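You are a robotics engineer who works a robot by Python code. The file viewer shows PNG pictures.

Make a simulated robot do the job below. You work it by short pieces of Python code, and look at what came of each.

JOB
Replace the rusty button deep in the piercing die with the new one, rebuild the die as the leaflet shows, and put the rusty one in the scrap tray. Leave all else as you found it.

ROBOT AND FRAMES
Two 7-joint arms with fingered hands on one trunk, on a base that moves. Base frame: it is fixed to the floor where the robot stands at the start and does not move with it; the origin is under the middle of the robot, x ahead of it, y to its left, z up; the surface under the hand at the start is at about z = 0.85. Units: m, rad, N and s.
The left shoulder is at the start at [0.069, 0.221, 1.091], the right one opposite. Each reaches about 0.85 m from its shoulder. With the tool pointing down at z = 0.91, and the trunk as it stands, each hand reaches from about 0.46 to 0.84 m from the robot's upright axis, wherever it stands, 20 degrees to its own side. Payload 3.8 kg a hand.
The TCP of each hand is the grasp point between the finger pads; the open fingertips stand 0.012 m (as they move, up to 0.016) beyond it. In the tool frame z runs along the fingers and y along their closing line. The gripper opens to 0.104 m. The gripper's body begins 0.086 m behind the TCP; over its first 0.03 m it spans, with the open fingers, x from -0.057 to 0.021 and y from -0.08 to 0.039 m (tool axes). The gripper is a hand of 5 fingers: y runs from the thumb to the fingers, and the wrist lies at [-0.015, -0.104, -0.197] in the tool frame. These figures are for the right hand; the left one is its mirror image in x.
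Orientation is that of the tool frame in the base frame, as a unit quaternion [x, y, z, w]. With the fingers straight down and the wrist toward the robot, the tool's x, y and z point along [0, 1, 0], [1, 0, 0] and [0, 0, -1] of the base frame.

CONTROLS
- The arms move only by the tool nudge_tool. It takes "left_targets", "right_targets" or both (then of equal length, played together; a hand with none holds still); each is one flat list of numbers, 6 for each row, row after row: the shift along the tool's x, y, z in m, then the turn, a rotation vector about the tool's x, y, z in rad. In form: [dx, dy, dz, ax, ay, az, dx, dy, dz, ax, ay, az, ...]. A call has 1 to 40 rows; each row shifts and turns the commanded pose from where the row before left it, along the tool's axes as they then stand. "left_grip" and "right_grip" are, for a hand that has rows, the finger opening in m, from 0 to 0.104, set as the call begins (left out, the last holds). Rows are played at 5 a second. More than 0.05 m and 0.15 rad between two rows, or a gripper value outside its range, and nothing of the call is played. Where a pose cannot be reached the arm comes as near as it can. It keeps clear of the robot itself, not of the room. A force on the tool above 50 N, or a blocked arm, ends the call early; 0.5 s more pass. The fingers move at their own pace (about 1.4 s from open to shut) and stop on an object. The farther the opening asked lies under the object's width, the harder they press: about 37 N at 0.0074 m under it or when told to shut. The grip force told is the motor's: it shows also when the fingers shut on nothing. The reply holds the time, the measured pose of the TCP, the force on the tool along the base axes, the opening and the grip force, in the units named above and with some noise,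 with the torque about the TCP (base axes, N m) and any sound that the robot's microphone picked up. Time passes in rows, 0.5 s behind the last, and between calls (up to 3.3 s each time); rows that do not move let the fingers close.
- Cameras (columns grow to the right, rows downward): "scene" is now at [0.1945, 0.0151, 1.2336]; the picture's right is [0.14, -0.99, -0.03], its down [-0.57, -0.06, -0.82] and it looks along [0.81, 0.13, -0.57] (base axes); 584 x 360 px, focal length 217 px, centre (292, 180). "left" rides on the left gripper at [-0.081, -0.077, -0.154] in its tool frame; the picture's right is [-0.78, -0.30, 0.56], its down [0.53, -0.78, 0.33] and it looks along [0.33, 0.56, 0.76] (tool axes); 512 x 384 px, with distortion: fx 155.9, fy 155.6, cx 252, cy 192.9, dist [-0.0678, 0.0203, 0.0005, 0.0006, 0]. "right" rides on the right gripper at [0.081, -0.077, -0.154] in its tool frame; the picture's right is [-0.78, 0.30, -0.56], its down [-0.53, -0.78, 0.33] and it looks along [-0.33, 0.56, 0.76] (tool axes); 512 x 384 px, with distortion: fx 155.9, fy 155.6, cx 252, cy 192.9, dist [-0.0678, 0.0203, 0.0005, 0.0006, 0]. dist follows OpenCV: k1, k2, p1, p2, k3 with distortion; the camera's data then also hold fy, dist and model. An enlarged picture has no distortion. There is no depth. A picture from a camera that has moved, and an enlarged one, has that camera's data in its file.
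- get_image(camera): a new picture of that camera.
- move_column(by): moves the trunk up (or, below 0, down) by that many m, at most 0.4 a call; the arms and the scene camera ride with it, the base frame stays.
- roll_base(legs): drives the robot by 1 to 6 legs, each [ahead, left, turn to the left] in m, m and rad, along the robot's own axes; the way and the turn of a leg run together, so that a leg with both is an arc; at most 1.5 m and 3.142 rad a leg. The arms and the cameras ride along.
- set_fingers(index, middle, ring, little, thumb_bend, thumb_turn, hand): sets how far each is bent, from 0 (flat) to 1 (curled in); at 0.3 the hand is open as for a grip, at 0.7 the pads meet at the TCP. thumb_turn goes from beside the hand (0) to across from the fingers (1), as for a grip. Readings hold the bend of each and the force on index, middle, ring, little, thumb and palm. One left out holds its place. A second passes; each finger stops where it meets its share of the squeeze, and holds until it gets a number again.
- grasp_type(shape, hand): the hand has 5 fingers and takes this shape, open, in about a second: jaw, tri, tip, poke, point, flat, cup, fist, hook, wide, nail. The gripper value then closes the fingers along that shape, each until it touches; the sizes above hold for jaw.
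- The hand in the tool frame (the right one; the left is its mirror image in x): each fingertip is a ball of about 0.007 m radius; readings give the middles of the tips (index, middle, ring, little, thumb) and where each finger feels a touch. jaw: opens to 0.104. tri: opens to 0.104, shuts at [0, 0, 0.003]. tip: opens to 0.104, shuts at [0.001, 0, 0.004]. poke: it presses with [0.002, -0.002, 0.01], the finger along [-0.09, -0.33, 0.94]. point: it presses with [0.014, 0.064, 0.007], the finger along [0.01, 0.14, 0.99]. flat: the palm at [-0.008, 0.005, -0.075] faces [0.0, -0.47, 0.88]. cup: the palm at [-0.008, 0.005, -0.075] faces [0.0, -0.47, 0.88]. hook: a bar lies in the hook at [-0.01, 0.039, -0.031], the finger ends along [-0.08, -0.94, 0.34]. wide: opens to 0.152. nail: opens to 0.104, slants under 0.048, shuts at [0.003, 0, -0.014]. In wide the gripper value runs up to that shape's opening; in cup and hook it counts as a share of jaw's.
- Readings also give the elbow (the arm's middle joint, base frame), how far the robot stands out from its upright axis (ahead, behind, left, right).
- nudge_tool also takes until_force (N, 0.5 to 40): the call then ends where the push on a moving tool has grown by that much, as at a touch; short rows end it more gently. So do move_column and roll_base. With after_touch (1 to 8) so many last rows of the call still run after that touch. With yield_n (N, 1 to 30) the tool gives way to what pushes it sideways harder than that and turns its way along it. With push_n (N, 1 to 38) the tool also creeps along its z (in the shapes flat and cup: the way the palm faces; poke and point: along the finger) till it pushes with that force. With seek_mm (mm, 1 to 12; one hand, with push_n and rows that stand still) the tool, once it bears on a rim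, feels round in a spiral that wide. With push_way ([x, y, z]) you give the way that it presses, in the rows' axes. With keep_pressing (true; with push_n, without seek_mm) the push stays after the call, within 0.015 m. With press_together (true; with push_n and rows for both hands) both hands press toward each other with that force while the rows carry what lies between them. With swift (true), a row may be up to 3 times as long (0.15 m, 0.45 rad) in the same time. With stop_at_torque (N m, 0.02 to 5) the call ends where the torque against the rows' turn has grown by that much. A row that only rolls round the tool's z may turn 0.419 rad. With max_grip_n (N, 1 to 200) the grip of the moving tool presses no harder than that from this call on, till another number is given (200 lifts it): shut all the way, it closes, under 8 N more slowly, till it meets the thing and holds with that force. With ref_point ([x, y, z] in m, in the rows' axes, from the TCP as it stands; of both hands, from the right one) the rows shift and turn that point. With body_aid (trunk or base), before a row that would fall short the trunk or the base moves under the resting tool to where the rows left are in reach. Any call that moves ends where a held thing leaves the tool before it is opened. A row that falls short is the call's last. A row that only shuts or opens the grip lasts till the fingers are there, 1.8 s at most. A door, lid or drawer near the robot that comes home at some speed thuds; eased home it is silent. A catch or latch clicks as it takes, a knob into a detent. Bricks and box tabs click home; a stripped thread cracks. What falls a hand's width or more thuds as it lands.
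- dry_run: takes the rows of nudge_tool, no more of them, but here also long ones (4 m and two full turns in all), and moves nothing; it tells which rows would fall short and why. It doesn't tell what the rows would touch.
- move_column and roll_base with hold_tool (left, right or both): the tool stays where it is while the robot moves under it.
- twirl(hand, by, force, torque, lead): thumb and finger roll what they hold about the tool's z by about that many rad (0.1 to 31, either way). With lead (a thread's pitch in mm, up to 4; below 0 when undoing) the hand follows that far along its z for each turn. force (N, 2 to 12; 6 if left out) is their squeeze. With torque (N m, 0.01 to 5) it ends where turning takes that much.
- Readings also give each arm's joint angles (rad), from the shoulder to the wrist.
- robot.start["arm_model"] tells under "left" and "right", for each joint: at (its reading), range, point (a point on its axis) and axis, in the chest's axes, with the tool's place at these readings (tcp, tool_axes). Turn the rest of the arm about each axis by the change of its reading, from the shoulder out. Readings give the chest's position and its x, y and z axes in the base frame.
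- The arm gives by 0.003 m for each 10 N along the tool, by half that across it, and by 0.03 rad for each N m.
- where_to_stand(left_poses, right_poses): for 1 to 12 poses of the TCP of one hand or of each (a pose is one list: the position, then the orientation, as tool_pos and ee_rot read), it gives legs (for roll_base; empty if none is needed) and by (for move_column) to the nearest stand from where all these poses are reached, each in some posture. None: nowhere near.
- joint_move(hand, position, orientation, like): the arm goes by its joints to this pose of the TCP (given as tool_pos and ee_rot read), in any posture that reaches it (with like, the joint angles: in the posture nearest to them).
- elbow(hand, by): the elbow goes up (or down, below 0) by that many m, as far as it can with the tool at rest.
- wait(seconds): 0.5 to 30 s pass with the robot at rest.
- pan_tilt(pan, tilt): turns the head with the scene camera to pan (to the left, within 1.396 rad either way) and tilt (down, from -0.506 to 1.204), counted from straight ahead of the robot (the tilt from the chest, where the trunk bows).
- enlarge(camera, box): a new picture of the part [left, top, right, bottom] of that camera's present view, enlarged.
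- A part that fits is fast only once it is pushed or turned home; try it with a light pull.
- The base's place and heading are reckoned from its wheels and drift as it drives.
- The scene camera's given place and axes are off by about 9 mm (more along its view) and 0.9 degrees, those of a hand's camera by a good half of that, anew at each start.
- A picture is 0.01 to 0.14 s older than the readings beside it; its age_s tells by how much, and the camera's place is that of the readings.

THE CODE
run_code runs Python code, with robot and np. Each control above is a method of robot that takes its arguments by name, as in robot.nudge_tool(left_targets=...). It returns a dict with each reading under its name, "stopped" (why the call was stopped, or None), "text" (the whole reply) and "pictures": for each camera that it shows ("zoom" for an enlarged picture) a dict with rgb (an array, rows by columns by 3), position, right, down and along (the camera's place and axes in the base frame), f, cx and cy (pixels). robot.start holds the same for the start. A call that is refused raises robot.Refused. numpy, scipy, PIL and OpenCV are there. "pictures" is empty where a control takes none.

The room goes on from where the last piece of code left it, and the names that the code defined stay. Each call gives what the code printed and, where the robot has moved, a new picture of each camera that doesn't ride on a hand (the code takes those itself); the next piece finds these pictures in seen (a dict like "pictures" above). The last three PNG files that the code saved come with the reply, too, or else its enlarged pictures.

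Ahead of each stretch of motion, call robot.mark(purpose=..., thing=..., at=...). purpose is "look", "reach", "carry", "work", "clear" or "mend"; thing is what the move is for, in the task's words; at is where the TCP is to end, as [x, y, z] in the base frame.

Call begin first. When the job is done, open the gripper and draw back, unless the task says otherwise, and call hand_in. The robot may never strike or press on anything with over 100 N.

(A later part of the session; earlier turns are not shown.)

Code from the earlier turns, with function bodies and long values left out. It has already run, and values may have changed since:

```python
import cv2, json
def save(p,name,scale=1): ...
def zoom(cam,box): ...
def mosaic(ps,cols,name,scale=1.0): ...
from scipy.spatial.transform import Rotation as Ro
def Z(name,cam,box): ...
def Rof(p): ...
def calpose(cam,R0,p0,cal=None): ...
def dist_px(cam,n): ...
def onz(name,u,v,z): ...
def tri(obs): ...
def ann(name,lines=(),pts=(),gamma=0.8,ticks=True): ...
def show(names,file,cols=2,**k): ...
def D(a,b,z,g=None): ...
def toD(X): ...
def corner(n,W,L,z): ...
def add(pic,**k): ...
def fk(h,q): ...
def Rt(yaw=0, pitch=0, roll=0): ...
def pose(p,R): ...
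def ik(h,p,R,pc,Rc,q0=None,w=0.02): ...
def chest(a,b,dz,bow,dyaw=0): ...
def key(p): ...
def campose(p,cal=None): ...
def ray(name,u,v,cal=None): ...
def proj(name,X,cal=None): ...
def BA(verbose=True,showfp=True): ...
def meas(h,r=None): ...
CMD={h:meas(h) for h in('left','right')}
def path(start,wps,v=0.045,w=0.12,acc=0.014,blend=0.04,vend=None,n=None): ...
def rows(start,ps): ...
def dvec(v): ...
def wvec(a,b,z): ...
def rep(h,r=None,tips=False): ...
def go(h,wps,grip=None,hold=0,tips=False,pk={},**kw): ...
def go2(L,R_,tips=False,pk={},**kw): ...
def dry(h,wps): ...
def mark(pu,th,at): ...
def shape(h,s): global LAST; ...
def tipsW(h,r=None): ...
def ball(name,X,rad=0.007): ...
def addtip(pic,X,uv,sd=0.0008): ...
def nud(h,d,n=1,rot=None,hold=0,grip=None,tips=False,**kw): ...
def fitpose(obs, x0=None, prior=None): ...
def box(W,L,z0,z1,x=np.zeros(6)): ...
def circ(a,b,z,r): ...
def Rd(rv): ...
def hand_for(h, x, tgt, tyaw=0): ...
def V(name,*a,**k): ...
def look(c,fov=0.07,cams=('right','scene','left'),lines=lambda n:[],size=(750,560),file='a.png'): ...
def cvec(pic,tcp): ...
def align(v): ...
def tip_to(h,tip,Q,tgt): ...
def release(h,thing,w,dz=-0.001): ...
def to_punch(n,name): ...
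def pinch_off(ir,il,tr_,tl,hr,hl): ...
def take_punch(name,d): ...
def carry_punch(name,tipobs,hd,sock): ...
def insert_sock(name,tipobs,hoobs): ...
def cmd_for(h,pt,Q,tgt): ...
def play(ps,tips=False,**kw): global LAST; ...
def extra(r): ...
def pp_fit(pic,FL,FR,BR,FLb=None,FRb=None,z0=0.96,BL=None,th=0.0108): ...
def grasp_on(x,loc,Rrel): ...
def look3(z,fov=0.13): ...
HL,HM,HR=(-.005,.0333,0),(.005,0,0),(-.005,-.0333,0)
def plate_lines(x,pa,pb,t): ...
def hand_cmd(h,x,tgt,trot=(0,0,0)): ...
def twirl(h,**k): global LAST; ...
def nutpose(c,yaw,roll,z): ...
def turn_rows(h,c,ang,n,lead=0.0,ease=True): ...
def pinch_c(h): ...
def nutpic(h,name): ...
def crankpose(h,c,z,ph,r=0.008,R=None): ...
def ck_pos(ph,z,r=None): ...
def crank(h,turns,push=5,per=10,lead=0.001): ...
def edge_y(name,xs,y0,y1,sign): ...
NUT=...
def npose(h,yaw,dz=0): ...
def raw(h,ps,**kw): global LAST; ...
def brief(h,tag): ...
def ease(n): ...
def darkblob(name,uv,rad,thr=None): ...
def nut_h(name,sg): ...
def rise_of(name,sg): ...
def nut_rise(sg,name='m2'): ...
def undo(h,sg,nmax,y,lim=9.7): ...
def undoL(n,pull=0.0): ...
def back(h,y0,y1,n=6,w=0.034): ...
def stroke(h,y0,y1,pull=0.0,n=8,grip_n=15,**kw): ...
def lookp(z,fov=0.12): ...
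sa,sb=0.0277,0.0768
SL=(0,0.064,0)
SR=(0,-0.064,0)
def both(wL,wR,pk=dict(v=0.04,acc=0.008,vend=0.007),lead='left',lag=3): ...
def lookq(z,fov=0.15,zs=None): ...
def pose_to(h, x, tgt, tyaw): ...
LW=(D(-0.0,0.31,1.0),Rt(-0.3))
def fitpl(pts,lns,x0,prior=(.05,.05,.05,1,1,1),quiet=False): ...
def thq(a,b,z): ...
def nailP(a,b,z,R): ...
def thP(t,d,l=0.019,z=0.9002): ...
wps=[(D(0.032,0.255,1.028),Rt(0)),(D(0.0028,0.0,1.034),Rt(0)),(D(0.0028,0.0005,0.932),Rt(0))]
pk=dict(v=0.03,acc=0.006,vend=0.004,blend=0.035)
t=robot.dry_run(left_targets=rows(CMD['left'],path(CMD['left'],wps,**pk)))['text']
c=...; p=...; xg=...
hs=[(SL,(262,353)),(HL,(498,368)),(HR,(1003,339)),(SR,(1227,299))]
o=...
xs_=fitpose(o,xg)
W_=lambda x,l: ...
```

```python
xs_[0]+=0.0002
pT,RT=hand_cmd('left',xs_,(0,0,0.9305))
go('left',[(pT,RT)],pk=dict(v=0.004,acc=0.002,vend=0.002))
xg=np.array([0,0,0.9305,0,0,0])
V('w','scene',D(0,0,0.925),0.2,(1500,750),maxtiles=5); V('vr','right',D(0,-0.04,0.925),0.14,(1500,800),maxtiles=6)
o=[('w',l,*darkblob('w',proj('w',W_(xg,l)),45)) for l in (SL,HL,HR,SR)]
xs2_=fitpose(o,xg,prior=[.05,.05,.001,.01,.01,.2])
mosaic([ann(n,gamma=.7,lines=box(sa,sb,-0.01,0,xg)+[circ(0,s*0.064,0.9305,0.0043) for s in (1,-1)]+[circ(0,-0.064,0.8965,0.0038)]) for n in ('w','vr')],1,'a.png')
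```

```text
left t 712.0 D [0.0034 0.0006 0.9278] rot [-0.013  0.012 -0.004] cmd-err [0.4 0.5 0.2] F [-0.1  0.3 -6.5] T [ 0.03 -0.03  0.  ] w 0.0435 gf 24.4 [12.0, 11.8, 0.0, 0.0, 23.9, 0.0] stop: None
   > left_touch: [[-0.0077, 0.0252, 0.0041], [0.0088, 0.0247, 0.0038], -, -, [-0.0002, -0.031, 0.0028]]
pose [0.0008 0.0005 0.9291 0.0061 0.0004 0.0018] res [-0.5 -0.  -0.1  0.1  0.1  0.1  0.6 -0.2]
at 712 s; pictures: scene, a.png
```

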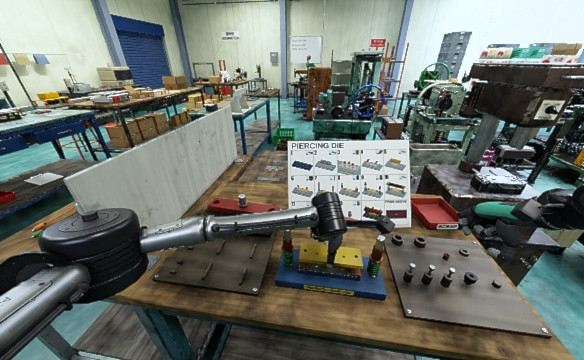

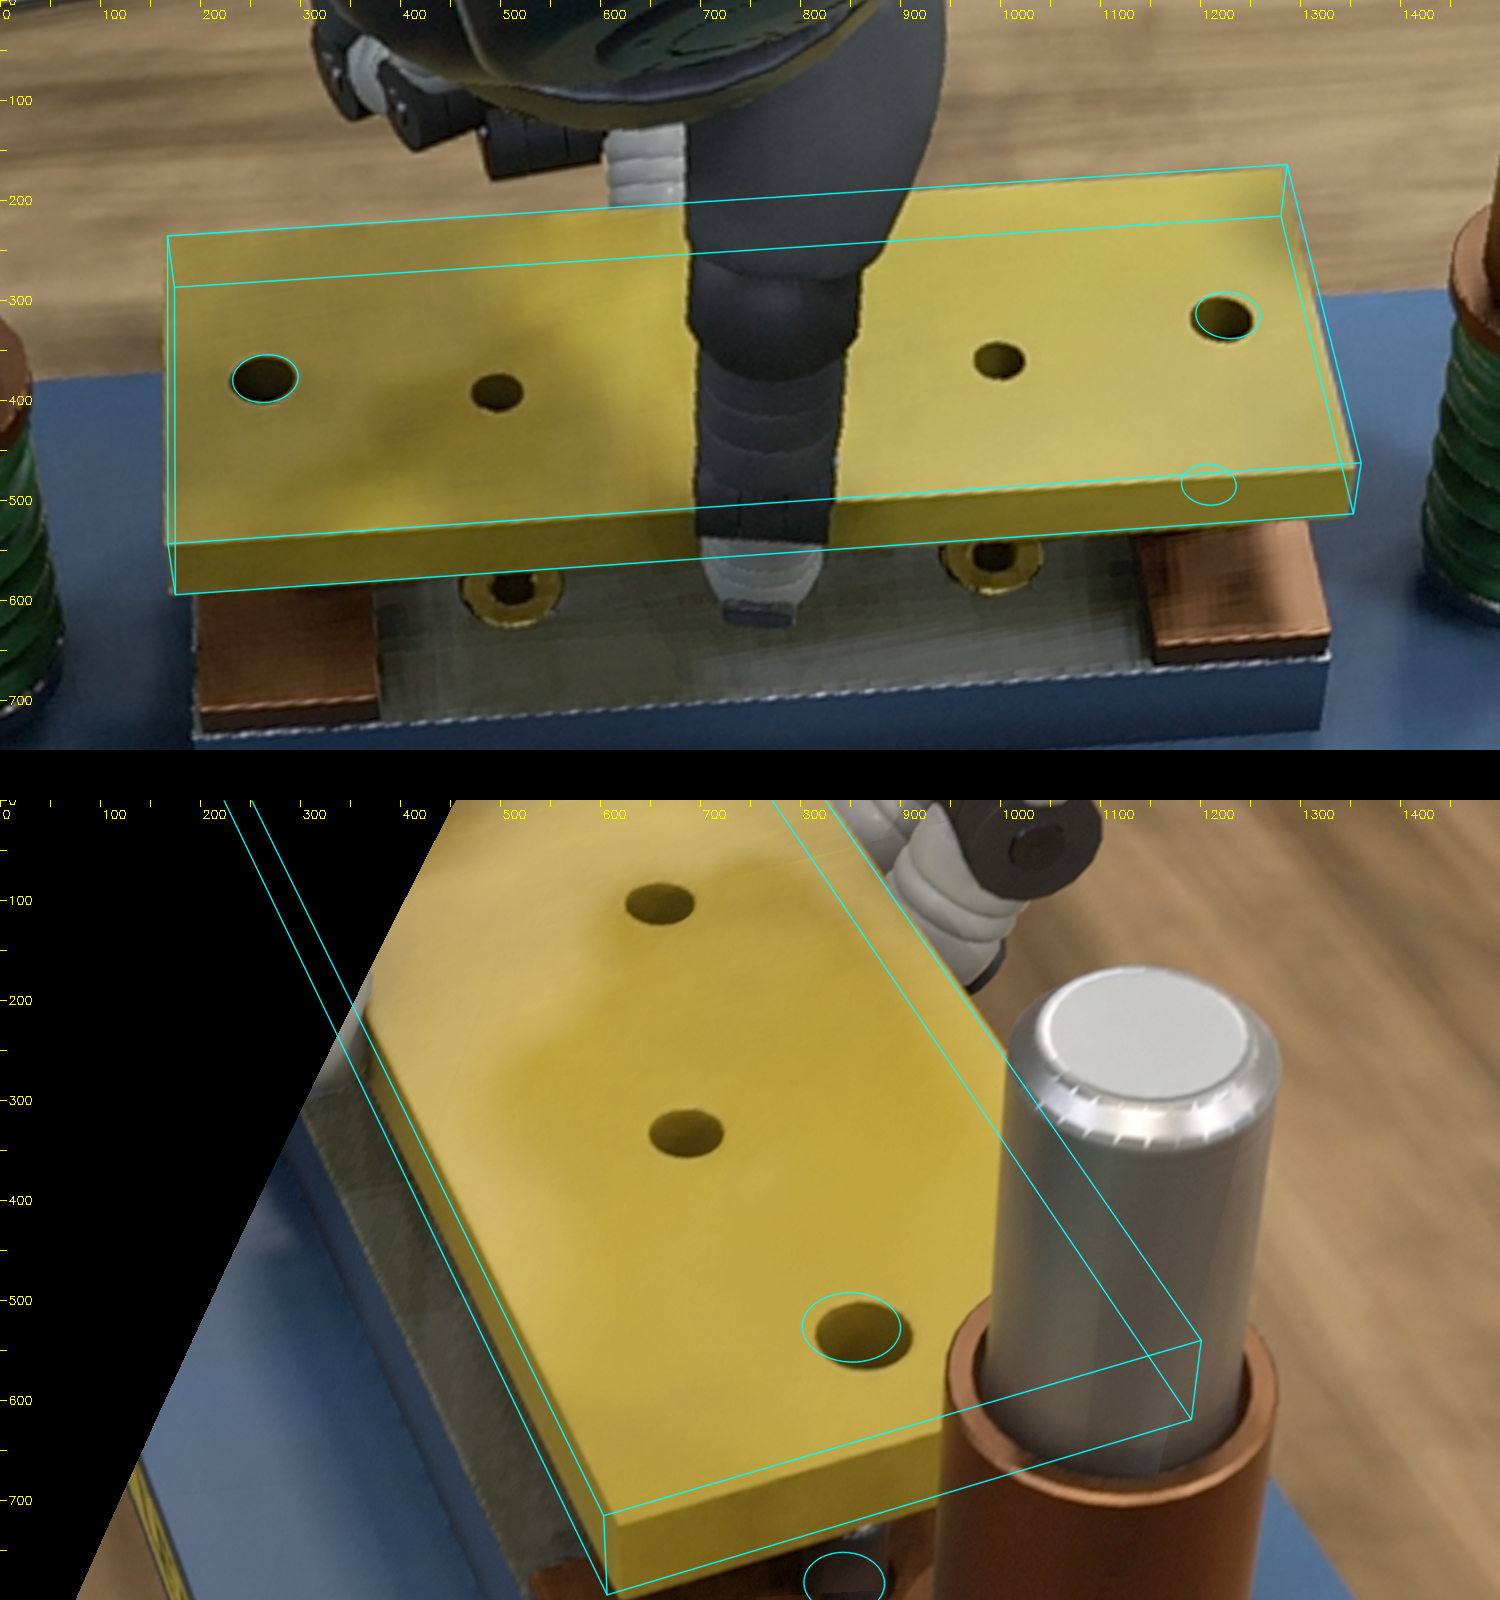

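```python
p,R=CMD['left']; R2=Rd((-0.004,0,-0.001))@R
zs=[0,-0.0008,-0.002,-0.0035,-0.005,-0.007,-0.010,-0.013,-0.016,-0.019,-0.021,-0.0225,-0.024,-0.0255]
mark('carry','stripper down the studs onto the spacers',p+[0,0,-0.0226])
play({'left':[(p+wvec(-0.0008,-0.0004,z),R2) for z in zs]},until_force=7,tips=True)
xg=np.array([0,0,0.9065,0,0,0])
V('w','scene',D(0,0,0.91),0.2,(1500,750),maxtiles=5); V('vr','right',D(0,-0.04,0.91),0.14,(1500,800),maxtiles=6)
mosaic([ann(n,gamma=.7,lines=box(sa,sb,-0.01,0,xg)) for n in ('w','vr')],1,'a.png')
```

```text
left t 714.9 D [ 0.0012 -0.0009  0.9047] rot [-0.02   0.007 -0.006] cmd-err [-1.  -0.6  2.6] F [ 1.5 -0.1 -1.9] T [-0.02 -0.04  0.06] w 0.0431 gf 24.1 [12.0, 12.4, 0.0, 0.0, 24.0, 0.0] stop: None
   tips [[-0.0086, 0.029, 0.0037], [0.0091, 0.029, 0.0042], [0.0258, -0.004, -0.0658], [0.0374, -0.0059, -0.0715], [-0.0001, -0.0361, 0.0027]] bend [0.53, 0.53, 1.0, 1.0, 0.55, 1.0] q [1.396, 0.358, -1.543, 1.578, 0.714, -1.299, 1.332] elbow [-0.2431  0.3176  1.1291]
   > left_touch: [[-0.009, 0.0247, 0.0039], [0.0092, 0.0255, 0.0041], -, -, [-0.0003, -0.0311, 0.0026]]
at 715 s; pictures: scene, a.png
```

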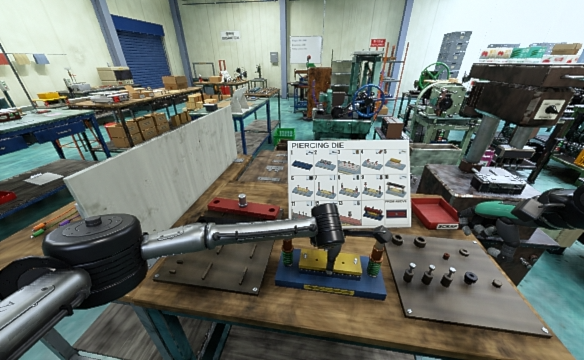

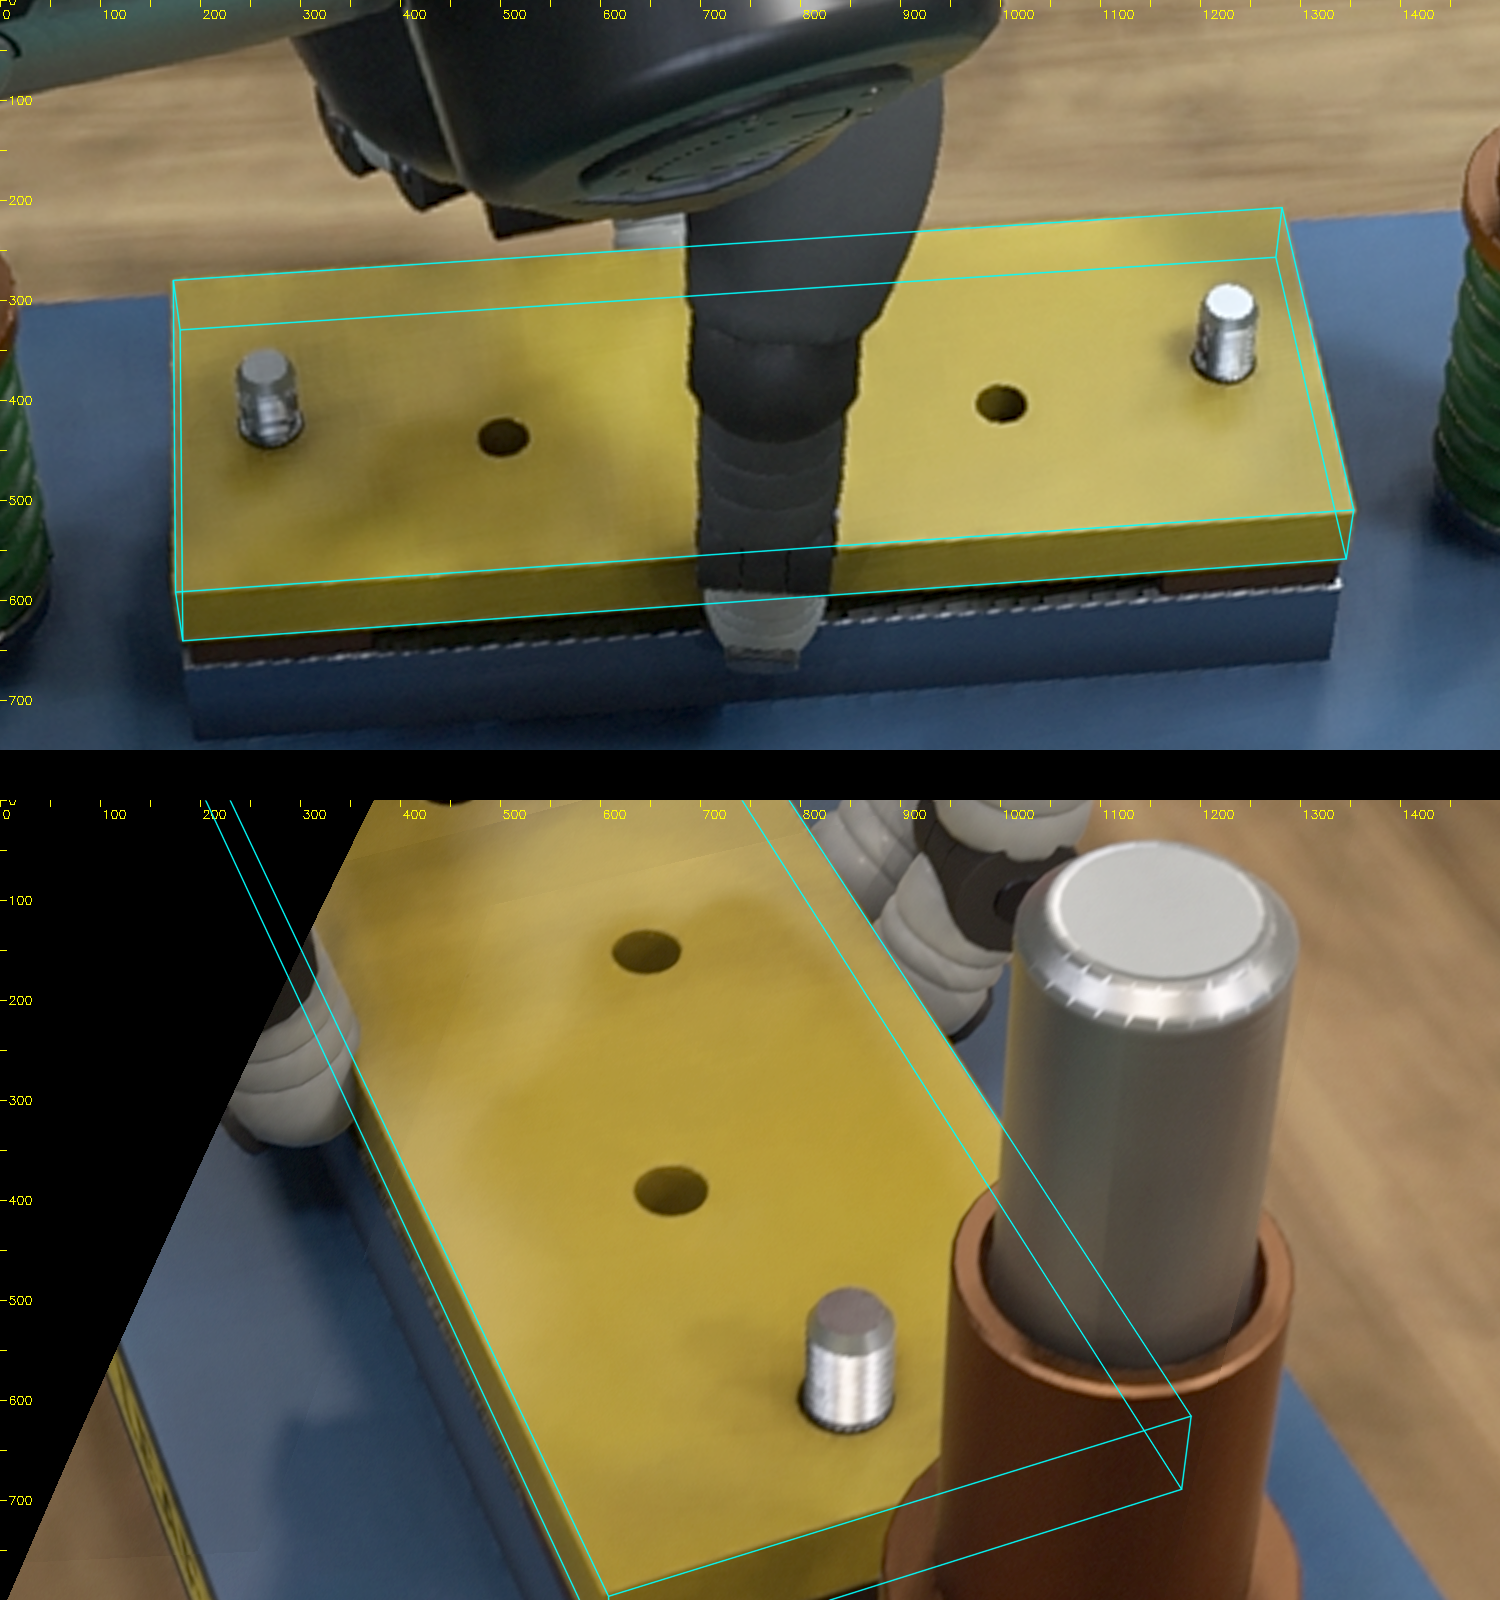

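```python
print(NUT)
CMD['left']=meas('left')
release('left','stripper',0.068,dz=0.0)
mark('reach','knurled nut for the left stud',D(0.0183,-0.3508,0.886))
shape('right','tip')
p,R=CMD['left']
wL=[(p+[0,0,0.07],R),(D(0.005,0.03,1.03),Rt(-0.1)),(D(0.01,0.18,1.035),Rt(-0.25)),LW]
Rn=Rt(0.6,0,0.2); PC=NUT['right']['PC']
wR=[(D(0.018,-0.350,0.93)-Rn@PC,Rn),(D(0.018,-0.350,0.903)-Rn@PC,Rn)]
B=path(CMD['left'],wL,v=0.04,acc=0.007,vend=0.008,blend=0.035); n=len(B)
A=path(CMD['right'],wR,v=0.02,acc=0.005,vend=0.004,blend=0.03); A=[CMD['right']]*(n-len(A))+A
print(n,len(A),robot.dry_run(left_targets=rows(CMD['left'],B),right_targets=rows(CMD['right'],A))['text'].split('\n')[0])
play({'left':B,'right':A},right_grip=0.036,tips=True)
look(D(0.018,-0.35,0.89),0.08,cams=('right','scene'),lines=lambda n:[circ(0.018,-0.35,0.886,0.012),circ(0.018,-0.35,0.873,0.012)])
T=tipsW('right'); print([toD(T[i]).round(4) for i in (0,4)])
```

```text
{'right': {'c': array([-0.0015,  0.0648]), 'z': np.float64(0.9239618507370054), 'tilt': 0.2, 'PC': array([ 0.0005, -0.001 ,  0.0035]), 'lo': -0.8, 'hi': 1.0, 'turned': 26.900000000000006, 'pitch': 0.0018, 'z0': 0.9183}, 'left': {'c': array([-0.0028, -0.0632]), 'z': np.float64(0.9202418226316907), 'z0': np.float64(0.917883724009734), 'tilt': -0.2, 'PC': array([-0.0005, -0.001 ,  0.0035]), 'lo': -1.0, 'hi': 0.8, 'turned': 28.800000000000008, 'pitch': 0.00125}}
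left t 717.9 D [0.0019 0.0004 0.9054] rot [-0.021  0.008 -0.008] cmd-err [0.7 1.4 0.7] F [-1.4  0.3  0. ] T [ 0.   -0.01 -0.02] w 0.0707 gf 0.0 [0.0, 0.0, 0.1, 0.0, 0.1, 0.0] stop: None
   > left_mean force: [0.23, -0.04, -0.41]
   > right_mean force: [-0.19, -0.19, -0.09]
right t 718.8 D [ 0.0004 -0.3108  0.9993] rot [ 0.002 -0.007  0.301] cmd-err [ 0.  -0.5 -0.5] F [-0.2 -0.7  0.6] T [0.01 0.01 0.  ] w 0.0956 gf 0.0 [0.1, 0.1, 0.1, 0.0, 0.0, 0.0] stop: None
   tips [[-0.0006, 0.0564, 0.0028], [-0.0084, -0.0042, -0.0459], [-0.0243, -0.0073, -0.0548], [-0.0371, -0.0081, -0.0621], [0.0018, -0.0575, 0.0019]] bend [0.31, 0.93, 0.95, 0.96, 0.35, 0.97] q [0.831, 1.122, -0.56, 1.731, 1.215, -1.196, 0.099] elbow [-0.4016 -0.455   1.1157]
16 16 every row is in reach
left t 722.6 D [0.0001 0.311  0.9969] rot [-0.006 -0.001 -0.301] cmd-err [ 0.1  1.  -3.1] F [0.7 0.7 0.3] T [-0.03  0.01 -0.03] w 0.0707 gf 0.1 [0.0, 0.1, 0.0, 0.0, 0.1, 0.0] stop: None
   tips [[-0.0096, 0.0411, 0.0033], [0.0085, 0.0409, 0.0045], [0.025, -0.0064, -0.0561], [0.0365, -0.0086, -0.0618], [0.0008, -0.0425, 0.0023]] bend [0.44, 0.44, 0.95, 0.96, 0.43, 0.99] q [1.401, 1.21, -1.286, 1.789, 1.314, -1.011, 0.309] elbow [-0.3902  0.5092  1.1775]
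right t 722.6 D [ 0.0186 -0.3506  0.906 ] rot [0.196 0.058 0.599] cmd-err [-0.9 -0.2 -0.3] F [ 0.7 -0.5 -0.6] T [-0.01 -0.01  0.01] w 0.0357 gf 0.0 [0.0, 0.0, 0.1, 0.0, 0.0, 0.0] stop: None
   tips [[0.0003, 0.0243, 0.0037], [-0.0084, -0.0042, -0.0459], [-0.0243, -0.0073, -0.0548], [-0.0362, -0.0075, -0.0623], [-0.0005, -0.0261, 0.0028]] bend [0.55, 0.93, 0.95, 0.96, 0.57, 1.0] q [0.845, 0.913, -0.538, 1.159, 1.55, -1.243, -0.628] elbow [-0.363  -0.4248  1.0799]
[array([ 0.0381, -0.336 ,  0.9025]), array([-0.0029, -0.3653,  0.9031])]
at 723 s; pictures: scene, a.png
```

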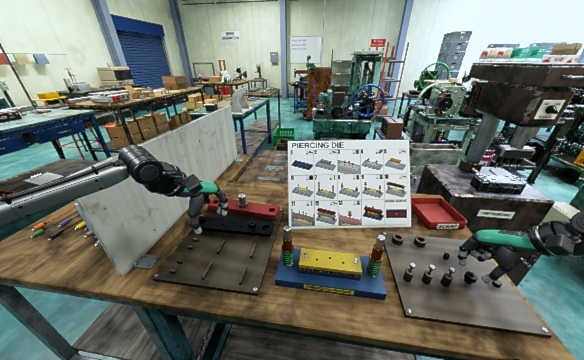

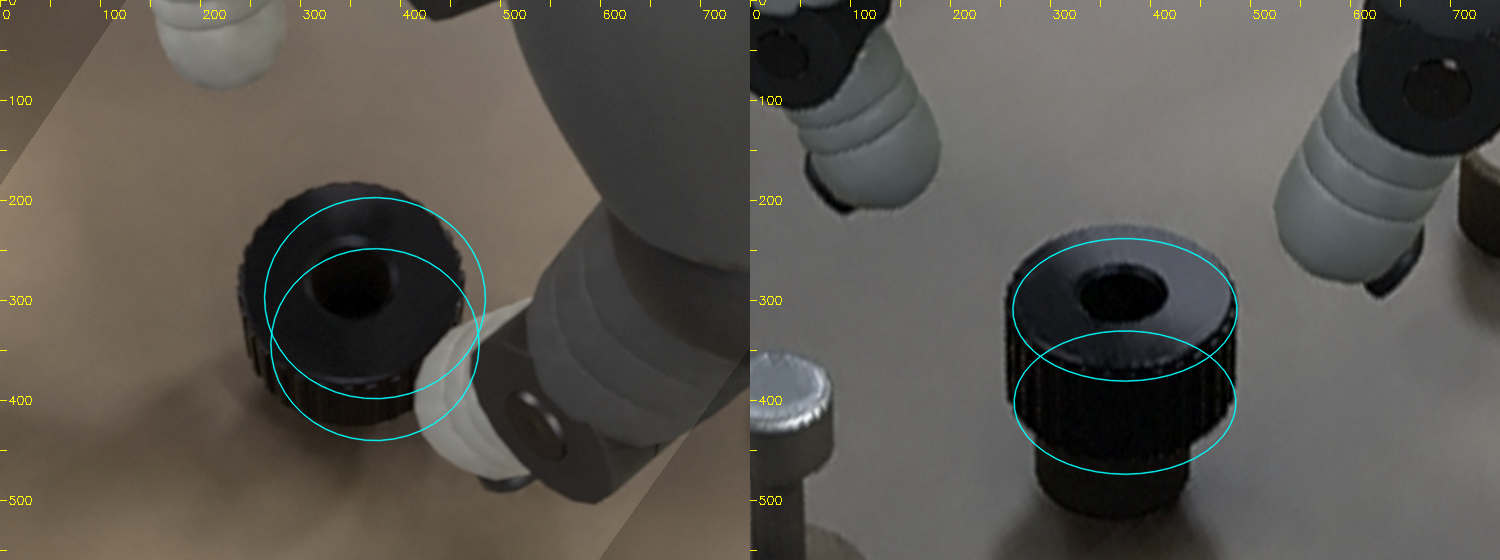

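```python
print(toD(tri([('vr',352,281),('vs',372,294)])[0]),toD(onz('vr',352,281,0.887)),toD(onz('vs',372,294,0.887)))
hn=(toD(onz('vr',352,281,0.887))*0.7+toD(onz('vs',372,294,0.887))*0.3)
go('right',[(D(hn[0],hn[1],0.8825)-Rn@PC,Rn)],pk=dict(v=0.008,acc=0.004,vend=0.003))
p,R=CMD['right']
play({'right':[(p,R)]*2},right_grip=0.0,max_grip_n=8,tips=True)
T=tipsW('right'); print([toD(T[i]).round(4) for i in (0,4)])
look(D(0.018,-0.35,0.885),0.06,cams=('right','scene'))
```

```text
[ 0.017  -0.3479  0.8903] [ 0.0192 -0.3475  0.887 ] [ 0.0192 -0.3506  0.887 ]
right t 723.8 D [ 0.0212 -0.3501  0.887 ] rot [0.193 0.057 0.597] cmd-err [ 0.5 -1.3  1.2] F [0.  0.  0.1] T [-0.02 -0.01 -0.03] w 0.0357 gf 0.0 [0.0, 0.0, 0.0, 0.0, 0.0, 0.0] stop: None
right t 725.5 D [ 0.0211 -0.3502  0.887 ] rot [0.193 0.057 0.597] cmd-err [ 0.2 -0.9  0.8] F [-0.2  0.3 -0.2] T [-0.02 -0.02 -0.04] w 0.0174 gf 7.8 [7.1, 0.1, 0.1, 0.0, 7.2, 0.0] stop: None
   tips [[0.0005, 0.0164, 0.0041], [-0.0083, -0.003, -0.0534], [-0.025, -0.007, -0.0619], [-0.0363, -0.0081, -0.0671], [0.0001, -0.0173, 0.003]] bend [0.62, 0.97, 0.99, 1.0, 0.63, 1.0] q [0.829, 0.888, -0.543, 1.126, 1.543, -1.215, -0.658] elbow [-0.3628 -0.4174  1.0754]
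   > left_mean force: [-0.2, -0.02, 0.27]
   > right_mean force: [-0.1, 0.02, -0.04]
   > right_touch: [[0.0012, 0.0109, 0.0041], -, -, -, [-0.0013, -0.0111, 0.0026]]
[array([ 0.0339, -0.3398,  0.8831]), array([ 0.0064, -0.3594,  0.884 ])]
at 726 s; pictures: scene, a.png
```

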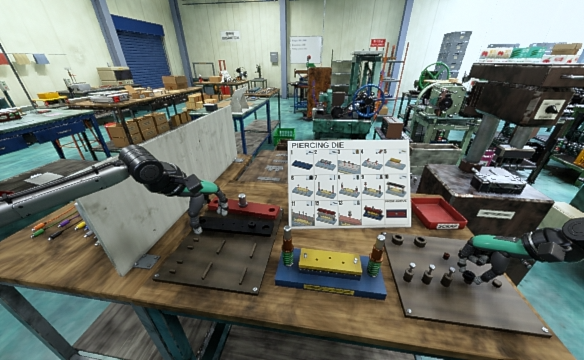

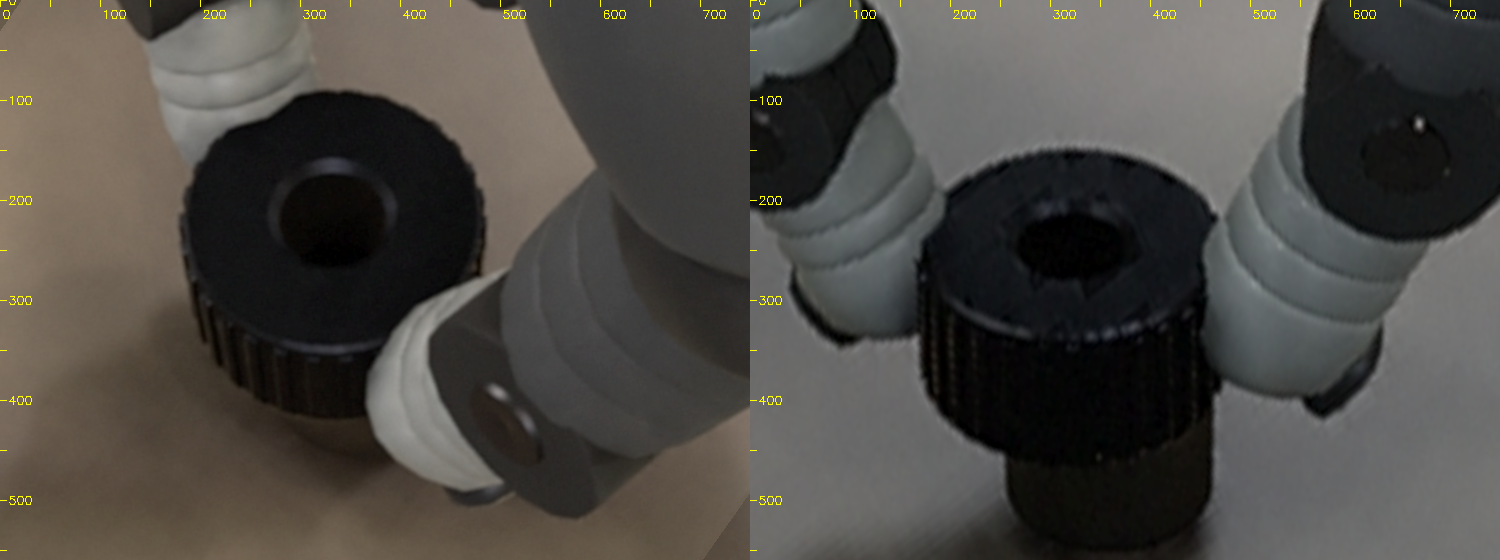

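```python
X,e=tri([('vr',333,215),('vs',321,243)]); p,R=meas('right'); print(toD(X),e,R.T@(X-p), R.T@(onz('vr',333,215,0.8885)-p))
NUT['right'].update(c=np.array([0.0,0.064]),z=0.9305,turned=0.0,pitch=0.00125)
pT,RT=npose('right',1.0)
wps=[(p+[0,0,0.055],R),(D(0.09,-0.22,0.965),Rt(0.6,0,0.2)),(D(0.10,-0.08,0.965),Rt(0.65,0,0.2)),(pT+wvec(0.015,-0.015,0.015),Rt(0.95,0,0.2)),(pT,RT)]
pk=dict(v=0.032,w=0.1,acc=0.006,vend=0.004,blend=0.04)
t=robot.dry_run(right_targets=rows(CMD['right'],path(CMD['right'],wps,**pk)))['text']; print(t.split('\n')[0],toD(pT))
if 'every row is in reach' in t:
    mark('carry','knurled nut to the left stud',pT)
    go('right',wps,pk=pk,tips=True)
    c=D(0,0.064,0.924)
    L=[circ(0,0.064,0.918,0.0038),circ(0,0.064,0.9065,0.0043)]
    for n,k in (('vr','right'),('vs','scene'),('vl','left')): V(n,k,c,0.04,(600,800),maxtiles=4)
    mosaic([ann(n,gamma=.45,lines=L) for n in ('vr','vs','vl')],3,'a.png')
```

```text
[ 0.0213 -0.3467  0.8889] [0.0004 0.0004] [ 0.003   0.0021 -0.0014] [ 0.0027  0.0027 -0.001 ]
every row is in reach [0.0015 0.0642 0.9338]
right t 730.5 D [0.0016 0.0645 0.9339] rot [0.184 0.095 0.997] cmd-err [0.1 0.3 0.1] F [ 0.3  0.1 -0.4] T [ 0.03 -0.   -0.01] w 0.0173 gf 8.3 [7.0, 0.0, 0.0, 0.1, 7.1, 0.0] stop: None
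   tips [[0.0005, 0.0164, 0.0041], [-0.0079, -0.0016, -0.0586], [-0.0251, -0.0035, -0.0655], [-0.0371, -0.0064, -0.0699], [0.0001, -0.0173, 0.003]] bend [0.62, 1.0, 1.0, 1.0, 0.63, 1.0] q [1.084, 0.269, -0.902, 1.293, 1.215, -1.229, -0.206] elbow [-0.262  -0.2526  1.0597]
   > right_touch: [[0.0014, 0.012, 0.0042], -, -, -, [-0.0018, -0.0118, 0.0029]]
at 731 s; pictures: scene, a.png
```

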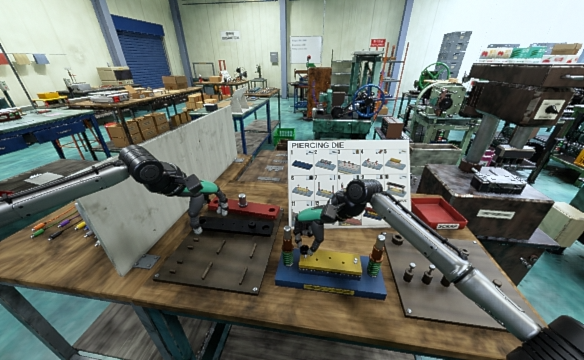

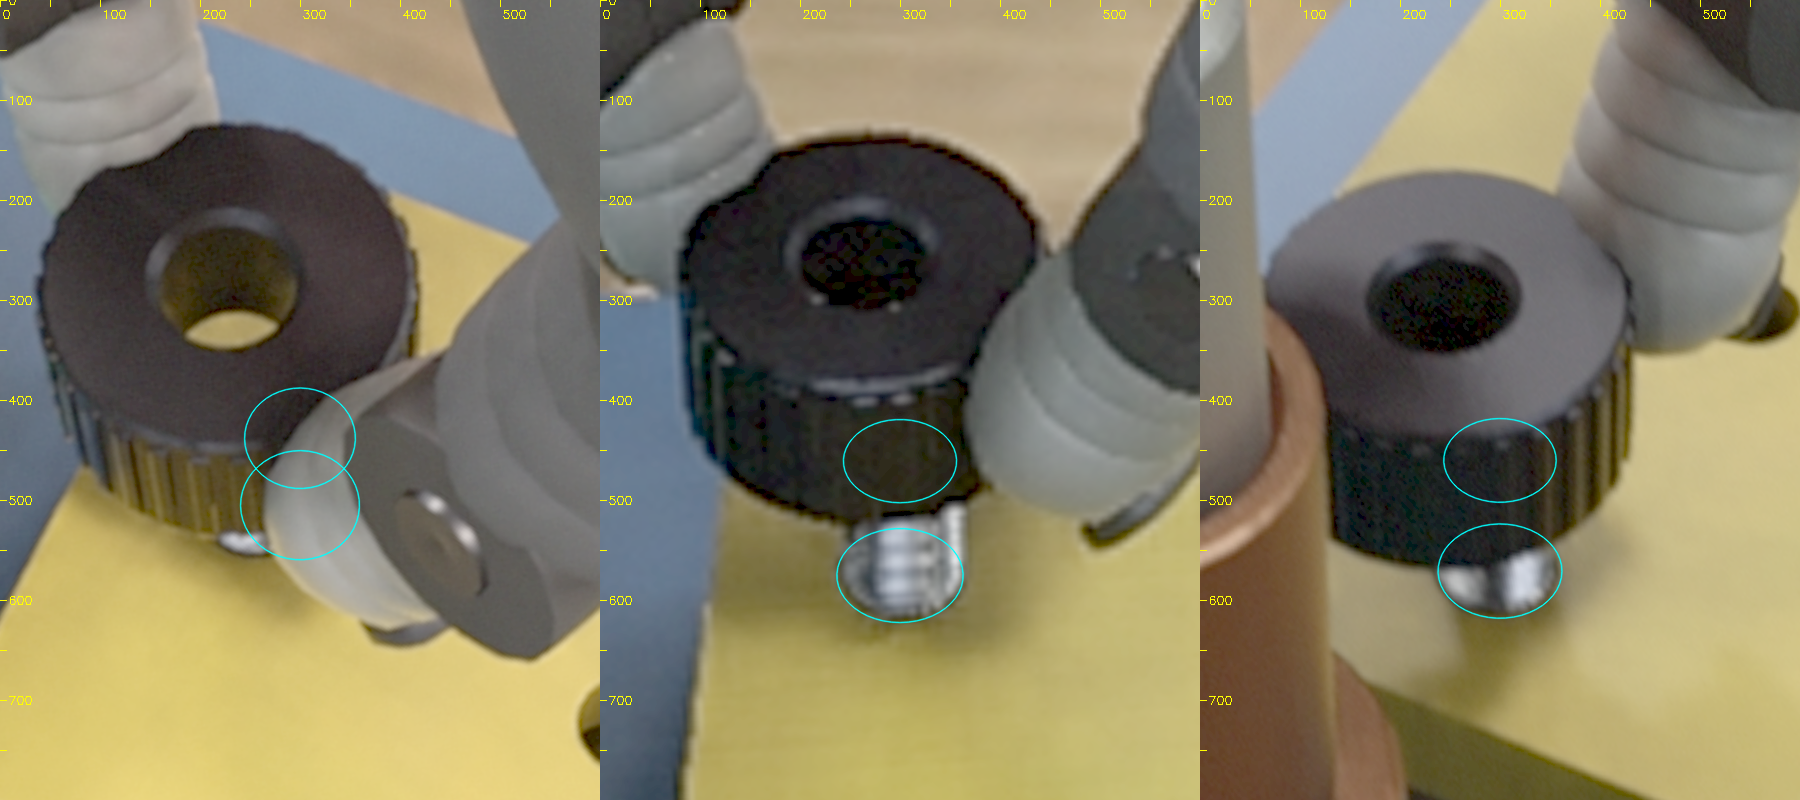

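```python
X,e=tri([('vs',262-4,256),('vl',244-2,298)]); h=toD(X); print(h,e, proj('vr',X))
p,R=meas('right'); print('in tool',R.T@(X-p))
def nutL(n,h):
    off={'vs':np.array([4,0]),'vl':np.array([2,0]),'vr':np.array([226,281])-proj('vr',D(*h))}[n]
    im=ann(n,gamma=.4)
    for z,r in ((0,0.0118),(-0.013,0.012),(0,0.0052)):
        q=proj(n,circ(h[0],h[1],h[2]+z,r))+off-.5; cv2.polylines(im,[np.round(q*16).astype(np.int32)],False,(0,255,255),1,cv2.LINE_AA,4)
    return im
mosaic([nutL(n,h) for n in ('vr','vs','vl')],3,'a.png')
```

```text
[0.0027 0.0669 0.935 ] [0.0001 0.0001] [274.9497 273.9388]
in tool [ 0.0007  0.0026 -0.001 ]
at 731 s; pictures: a.png
```

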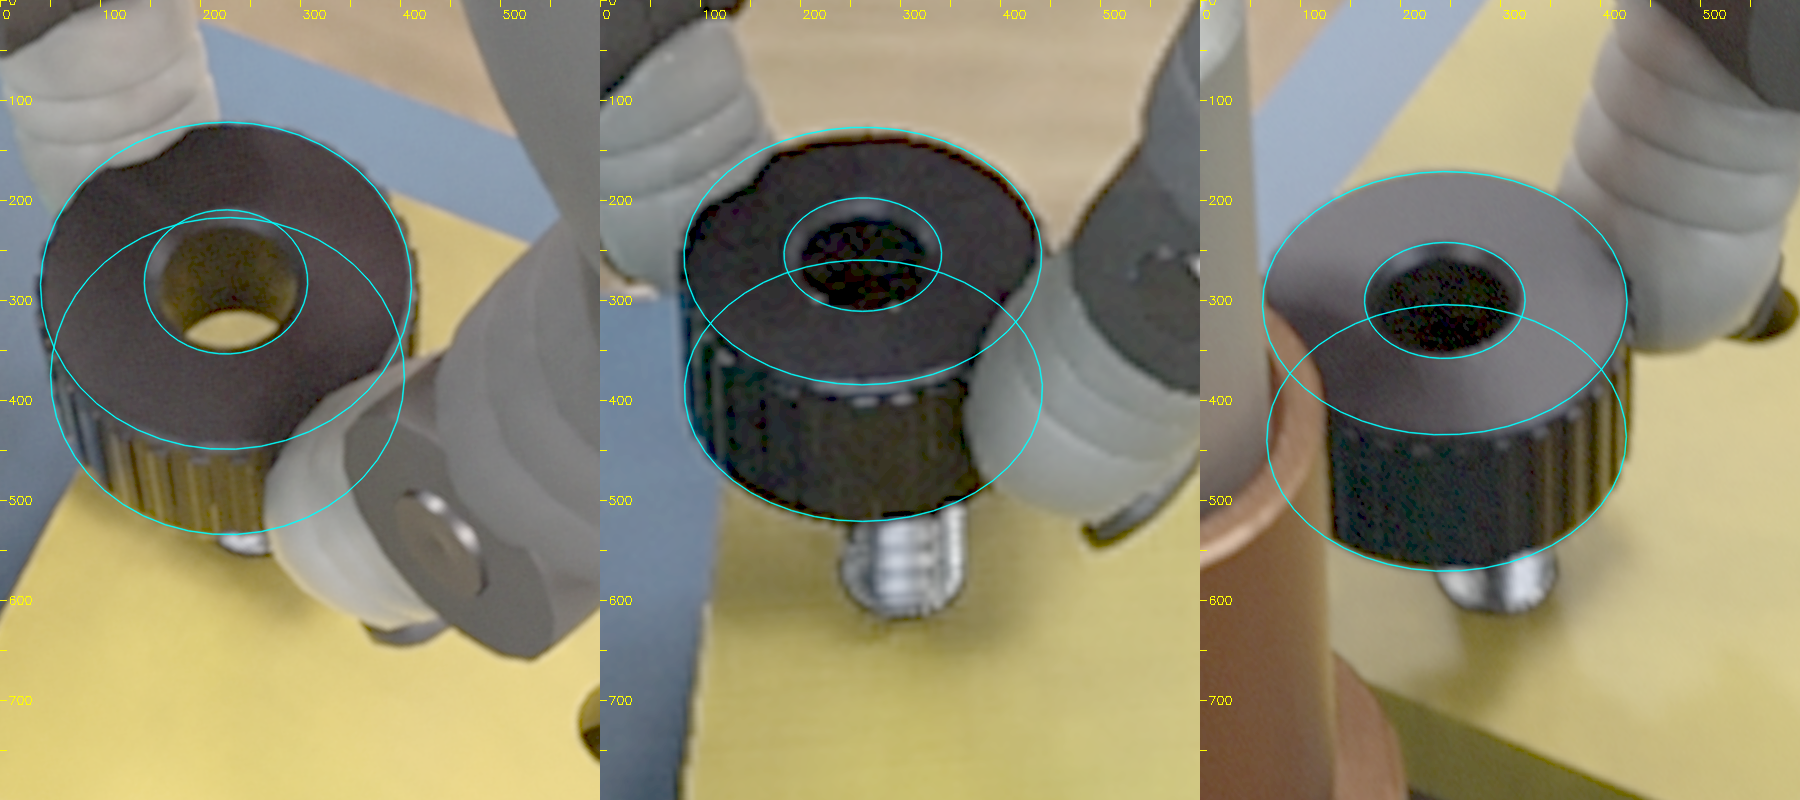

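```python
nud('right',(-0.0027,-0.0029,-0.0028),3)
for n,k in (('vr','right'),('vs','scene'),('vl','left')): V(n,k,c,0.04,(600,800),maxtiles=4)
h0=np.array([0,0.064,0.9322])
def nutM(n,h):
    off={'vs':np.array([4,0]),'vl':np.array([2,0]),'vr':np.array([0,0])}[n]
    im=ann(n,gamma=.4)
    for z,r in ((0,0.0118),(-0.013,0.012),(0,0.0052)):
        q=proj(n,circ(h[0],h[1],h[2]+z,r))+off-.5; cv2.polylines(im,[np.round(q*16).astype(np.int32)],False,(0,255,255),1,cv2.LINE_AA,4)
    return im
mosaic([nutM(n,h0) for n in ('vr','vs','vl')],3,'a.png')
```

```text
right t 731.5 D [-0.0015  0.0605  0.931 ] rot [0.186 0.094 0.997] cmd-err [-0.4 -0.8 -0.1] F [-1.1 -0.2 -0.9] T [-0.01  0.01  0.01] w 0.0173 gf 8.6 [7.1, 0.0, 0.0, 0.1, 7.0, 0.0] stop: None
   > right_touch: [[0.0009, 0.0117, 0.0039], -, -, -, [-0.0014, -0.0106, 0.0028]]
at 731 s; pictures: scene, a.png
```

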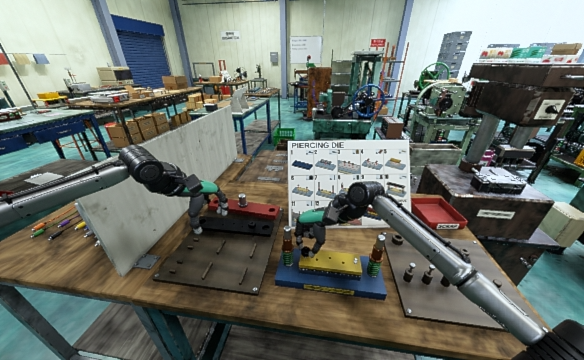

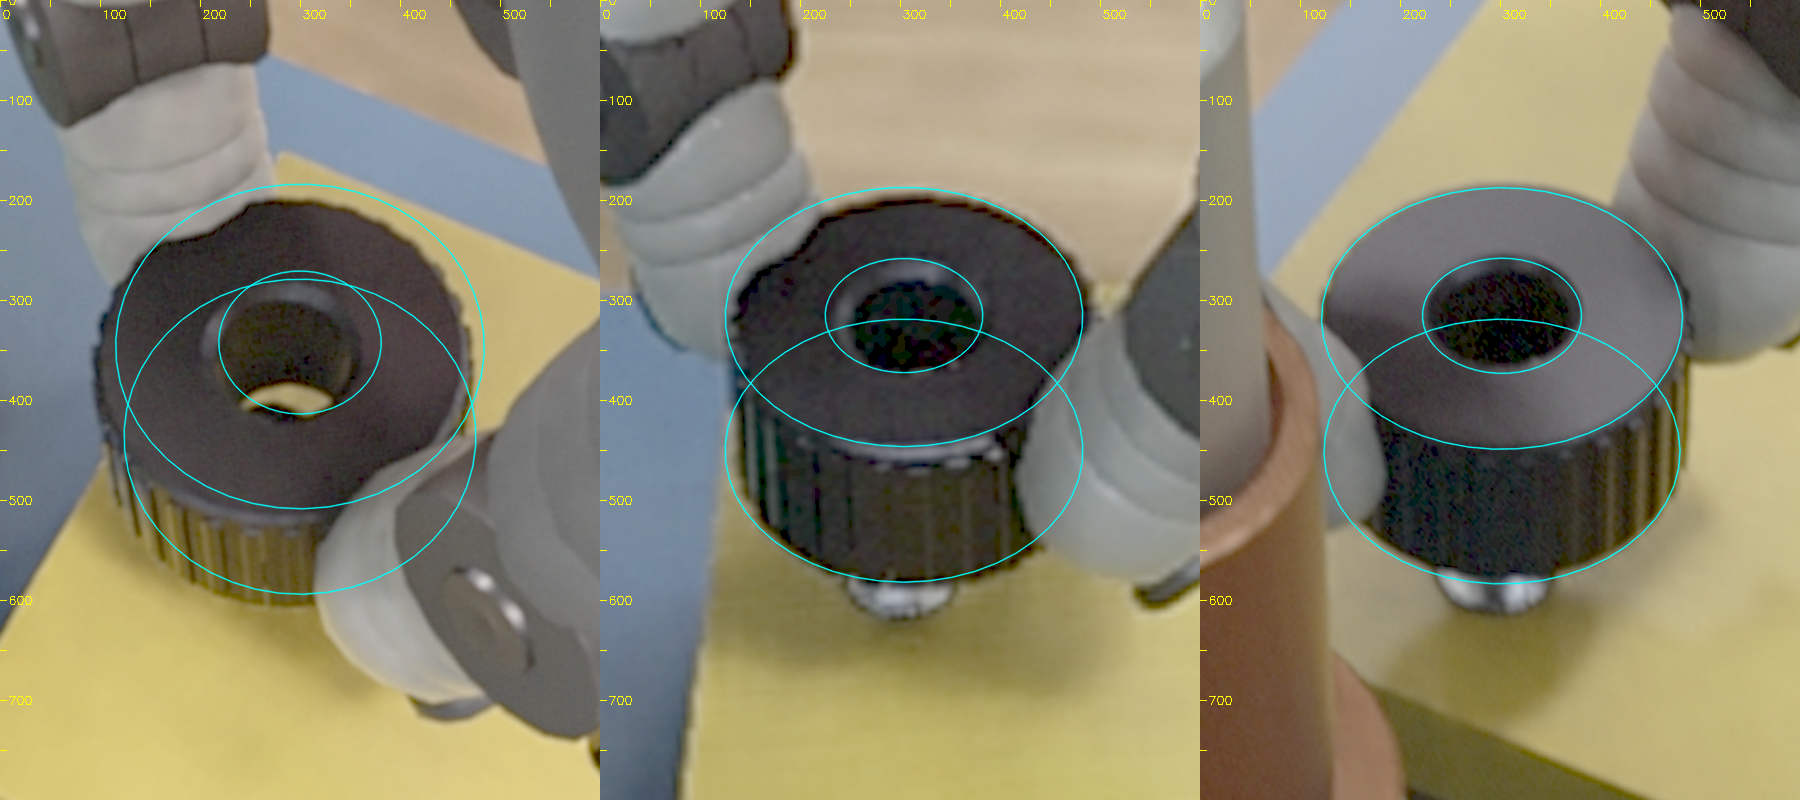

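```python
p,R=CMD['right']
zs=[0,-0.001,-0.002,-0.0035,-0.005,-0.0065,-0.008,-0.0095]
mark('carry','knurled nut onto the left stud',p+[0,0,-0.007])
play({'right':[(p+wvec(0.0005,0.0008,z),R) for z in zs]},until_force=3.0,tips=True)
for n,k in (('vr','right'),('vs','scene'),('vl','left')): V(n,k,c,0.04,(600,800),maxtiles=4)
mosaic([nutM(n,np.array([0,0.064,0.925])) for n in ('vr','vs','vl')],3,'a.png')
```

```text
right t 733.7 D [-0.0014  0.0614  0.9239] rot [0.186 0.094 0.997] cmd-err [-0.6 -0.5  2.4] F [0.7 0.  0. ] T [ 0.01 -0.02 -0.03] w 0.0173 gf 7.5 [7.3, 0.1, 0.1, 0.0, 7.0, 0.0] stop: stopped in row 8 (right hand): the force on the tool changed by as much as was asked; the commanded pose now lies on the row's line, as far along as the tool got
   tips [[0.0005, 0.0164, 0.0041], [-0.0079, -0.0016, -0.0586], [-0.0251, -0.0035, -0.0655], [-0.0371, -0.0064, -0.0699], [0.0001, -0.0173, 0.003]] bend [0.62, 1.0, 1.0, 1.0, 0.63, 1.0] q [1.061, 0.279, -0.904, 1.306, 1.208, -1.216, -0.211] elbow [-0.2682 -0.2565  1.0584]
   > right_touch: [[0.0008, 0.0119, 0.0034], -, -, -, [-0.0018, -0.0109, 0.003]]
at 734 s; pictures: scene, a.png
```

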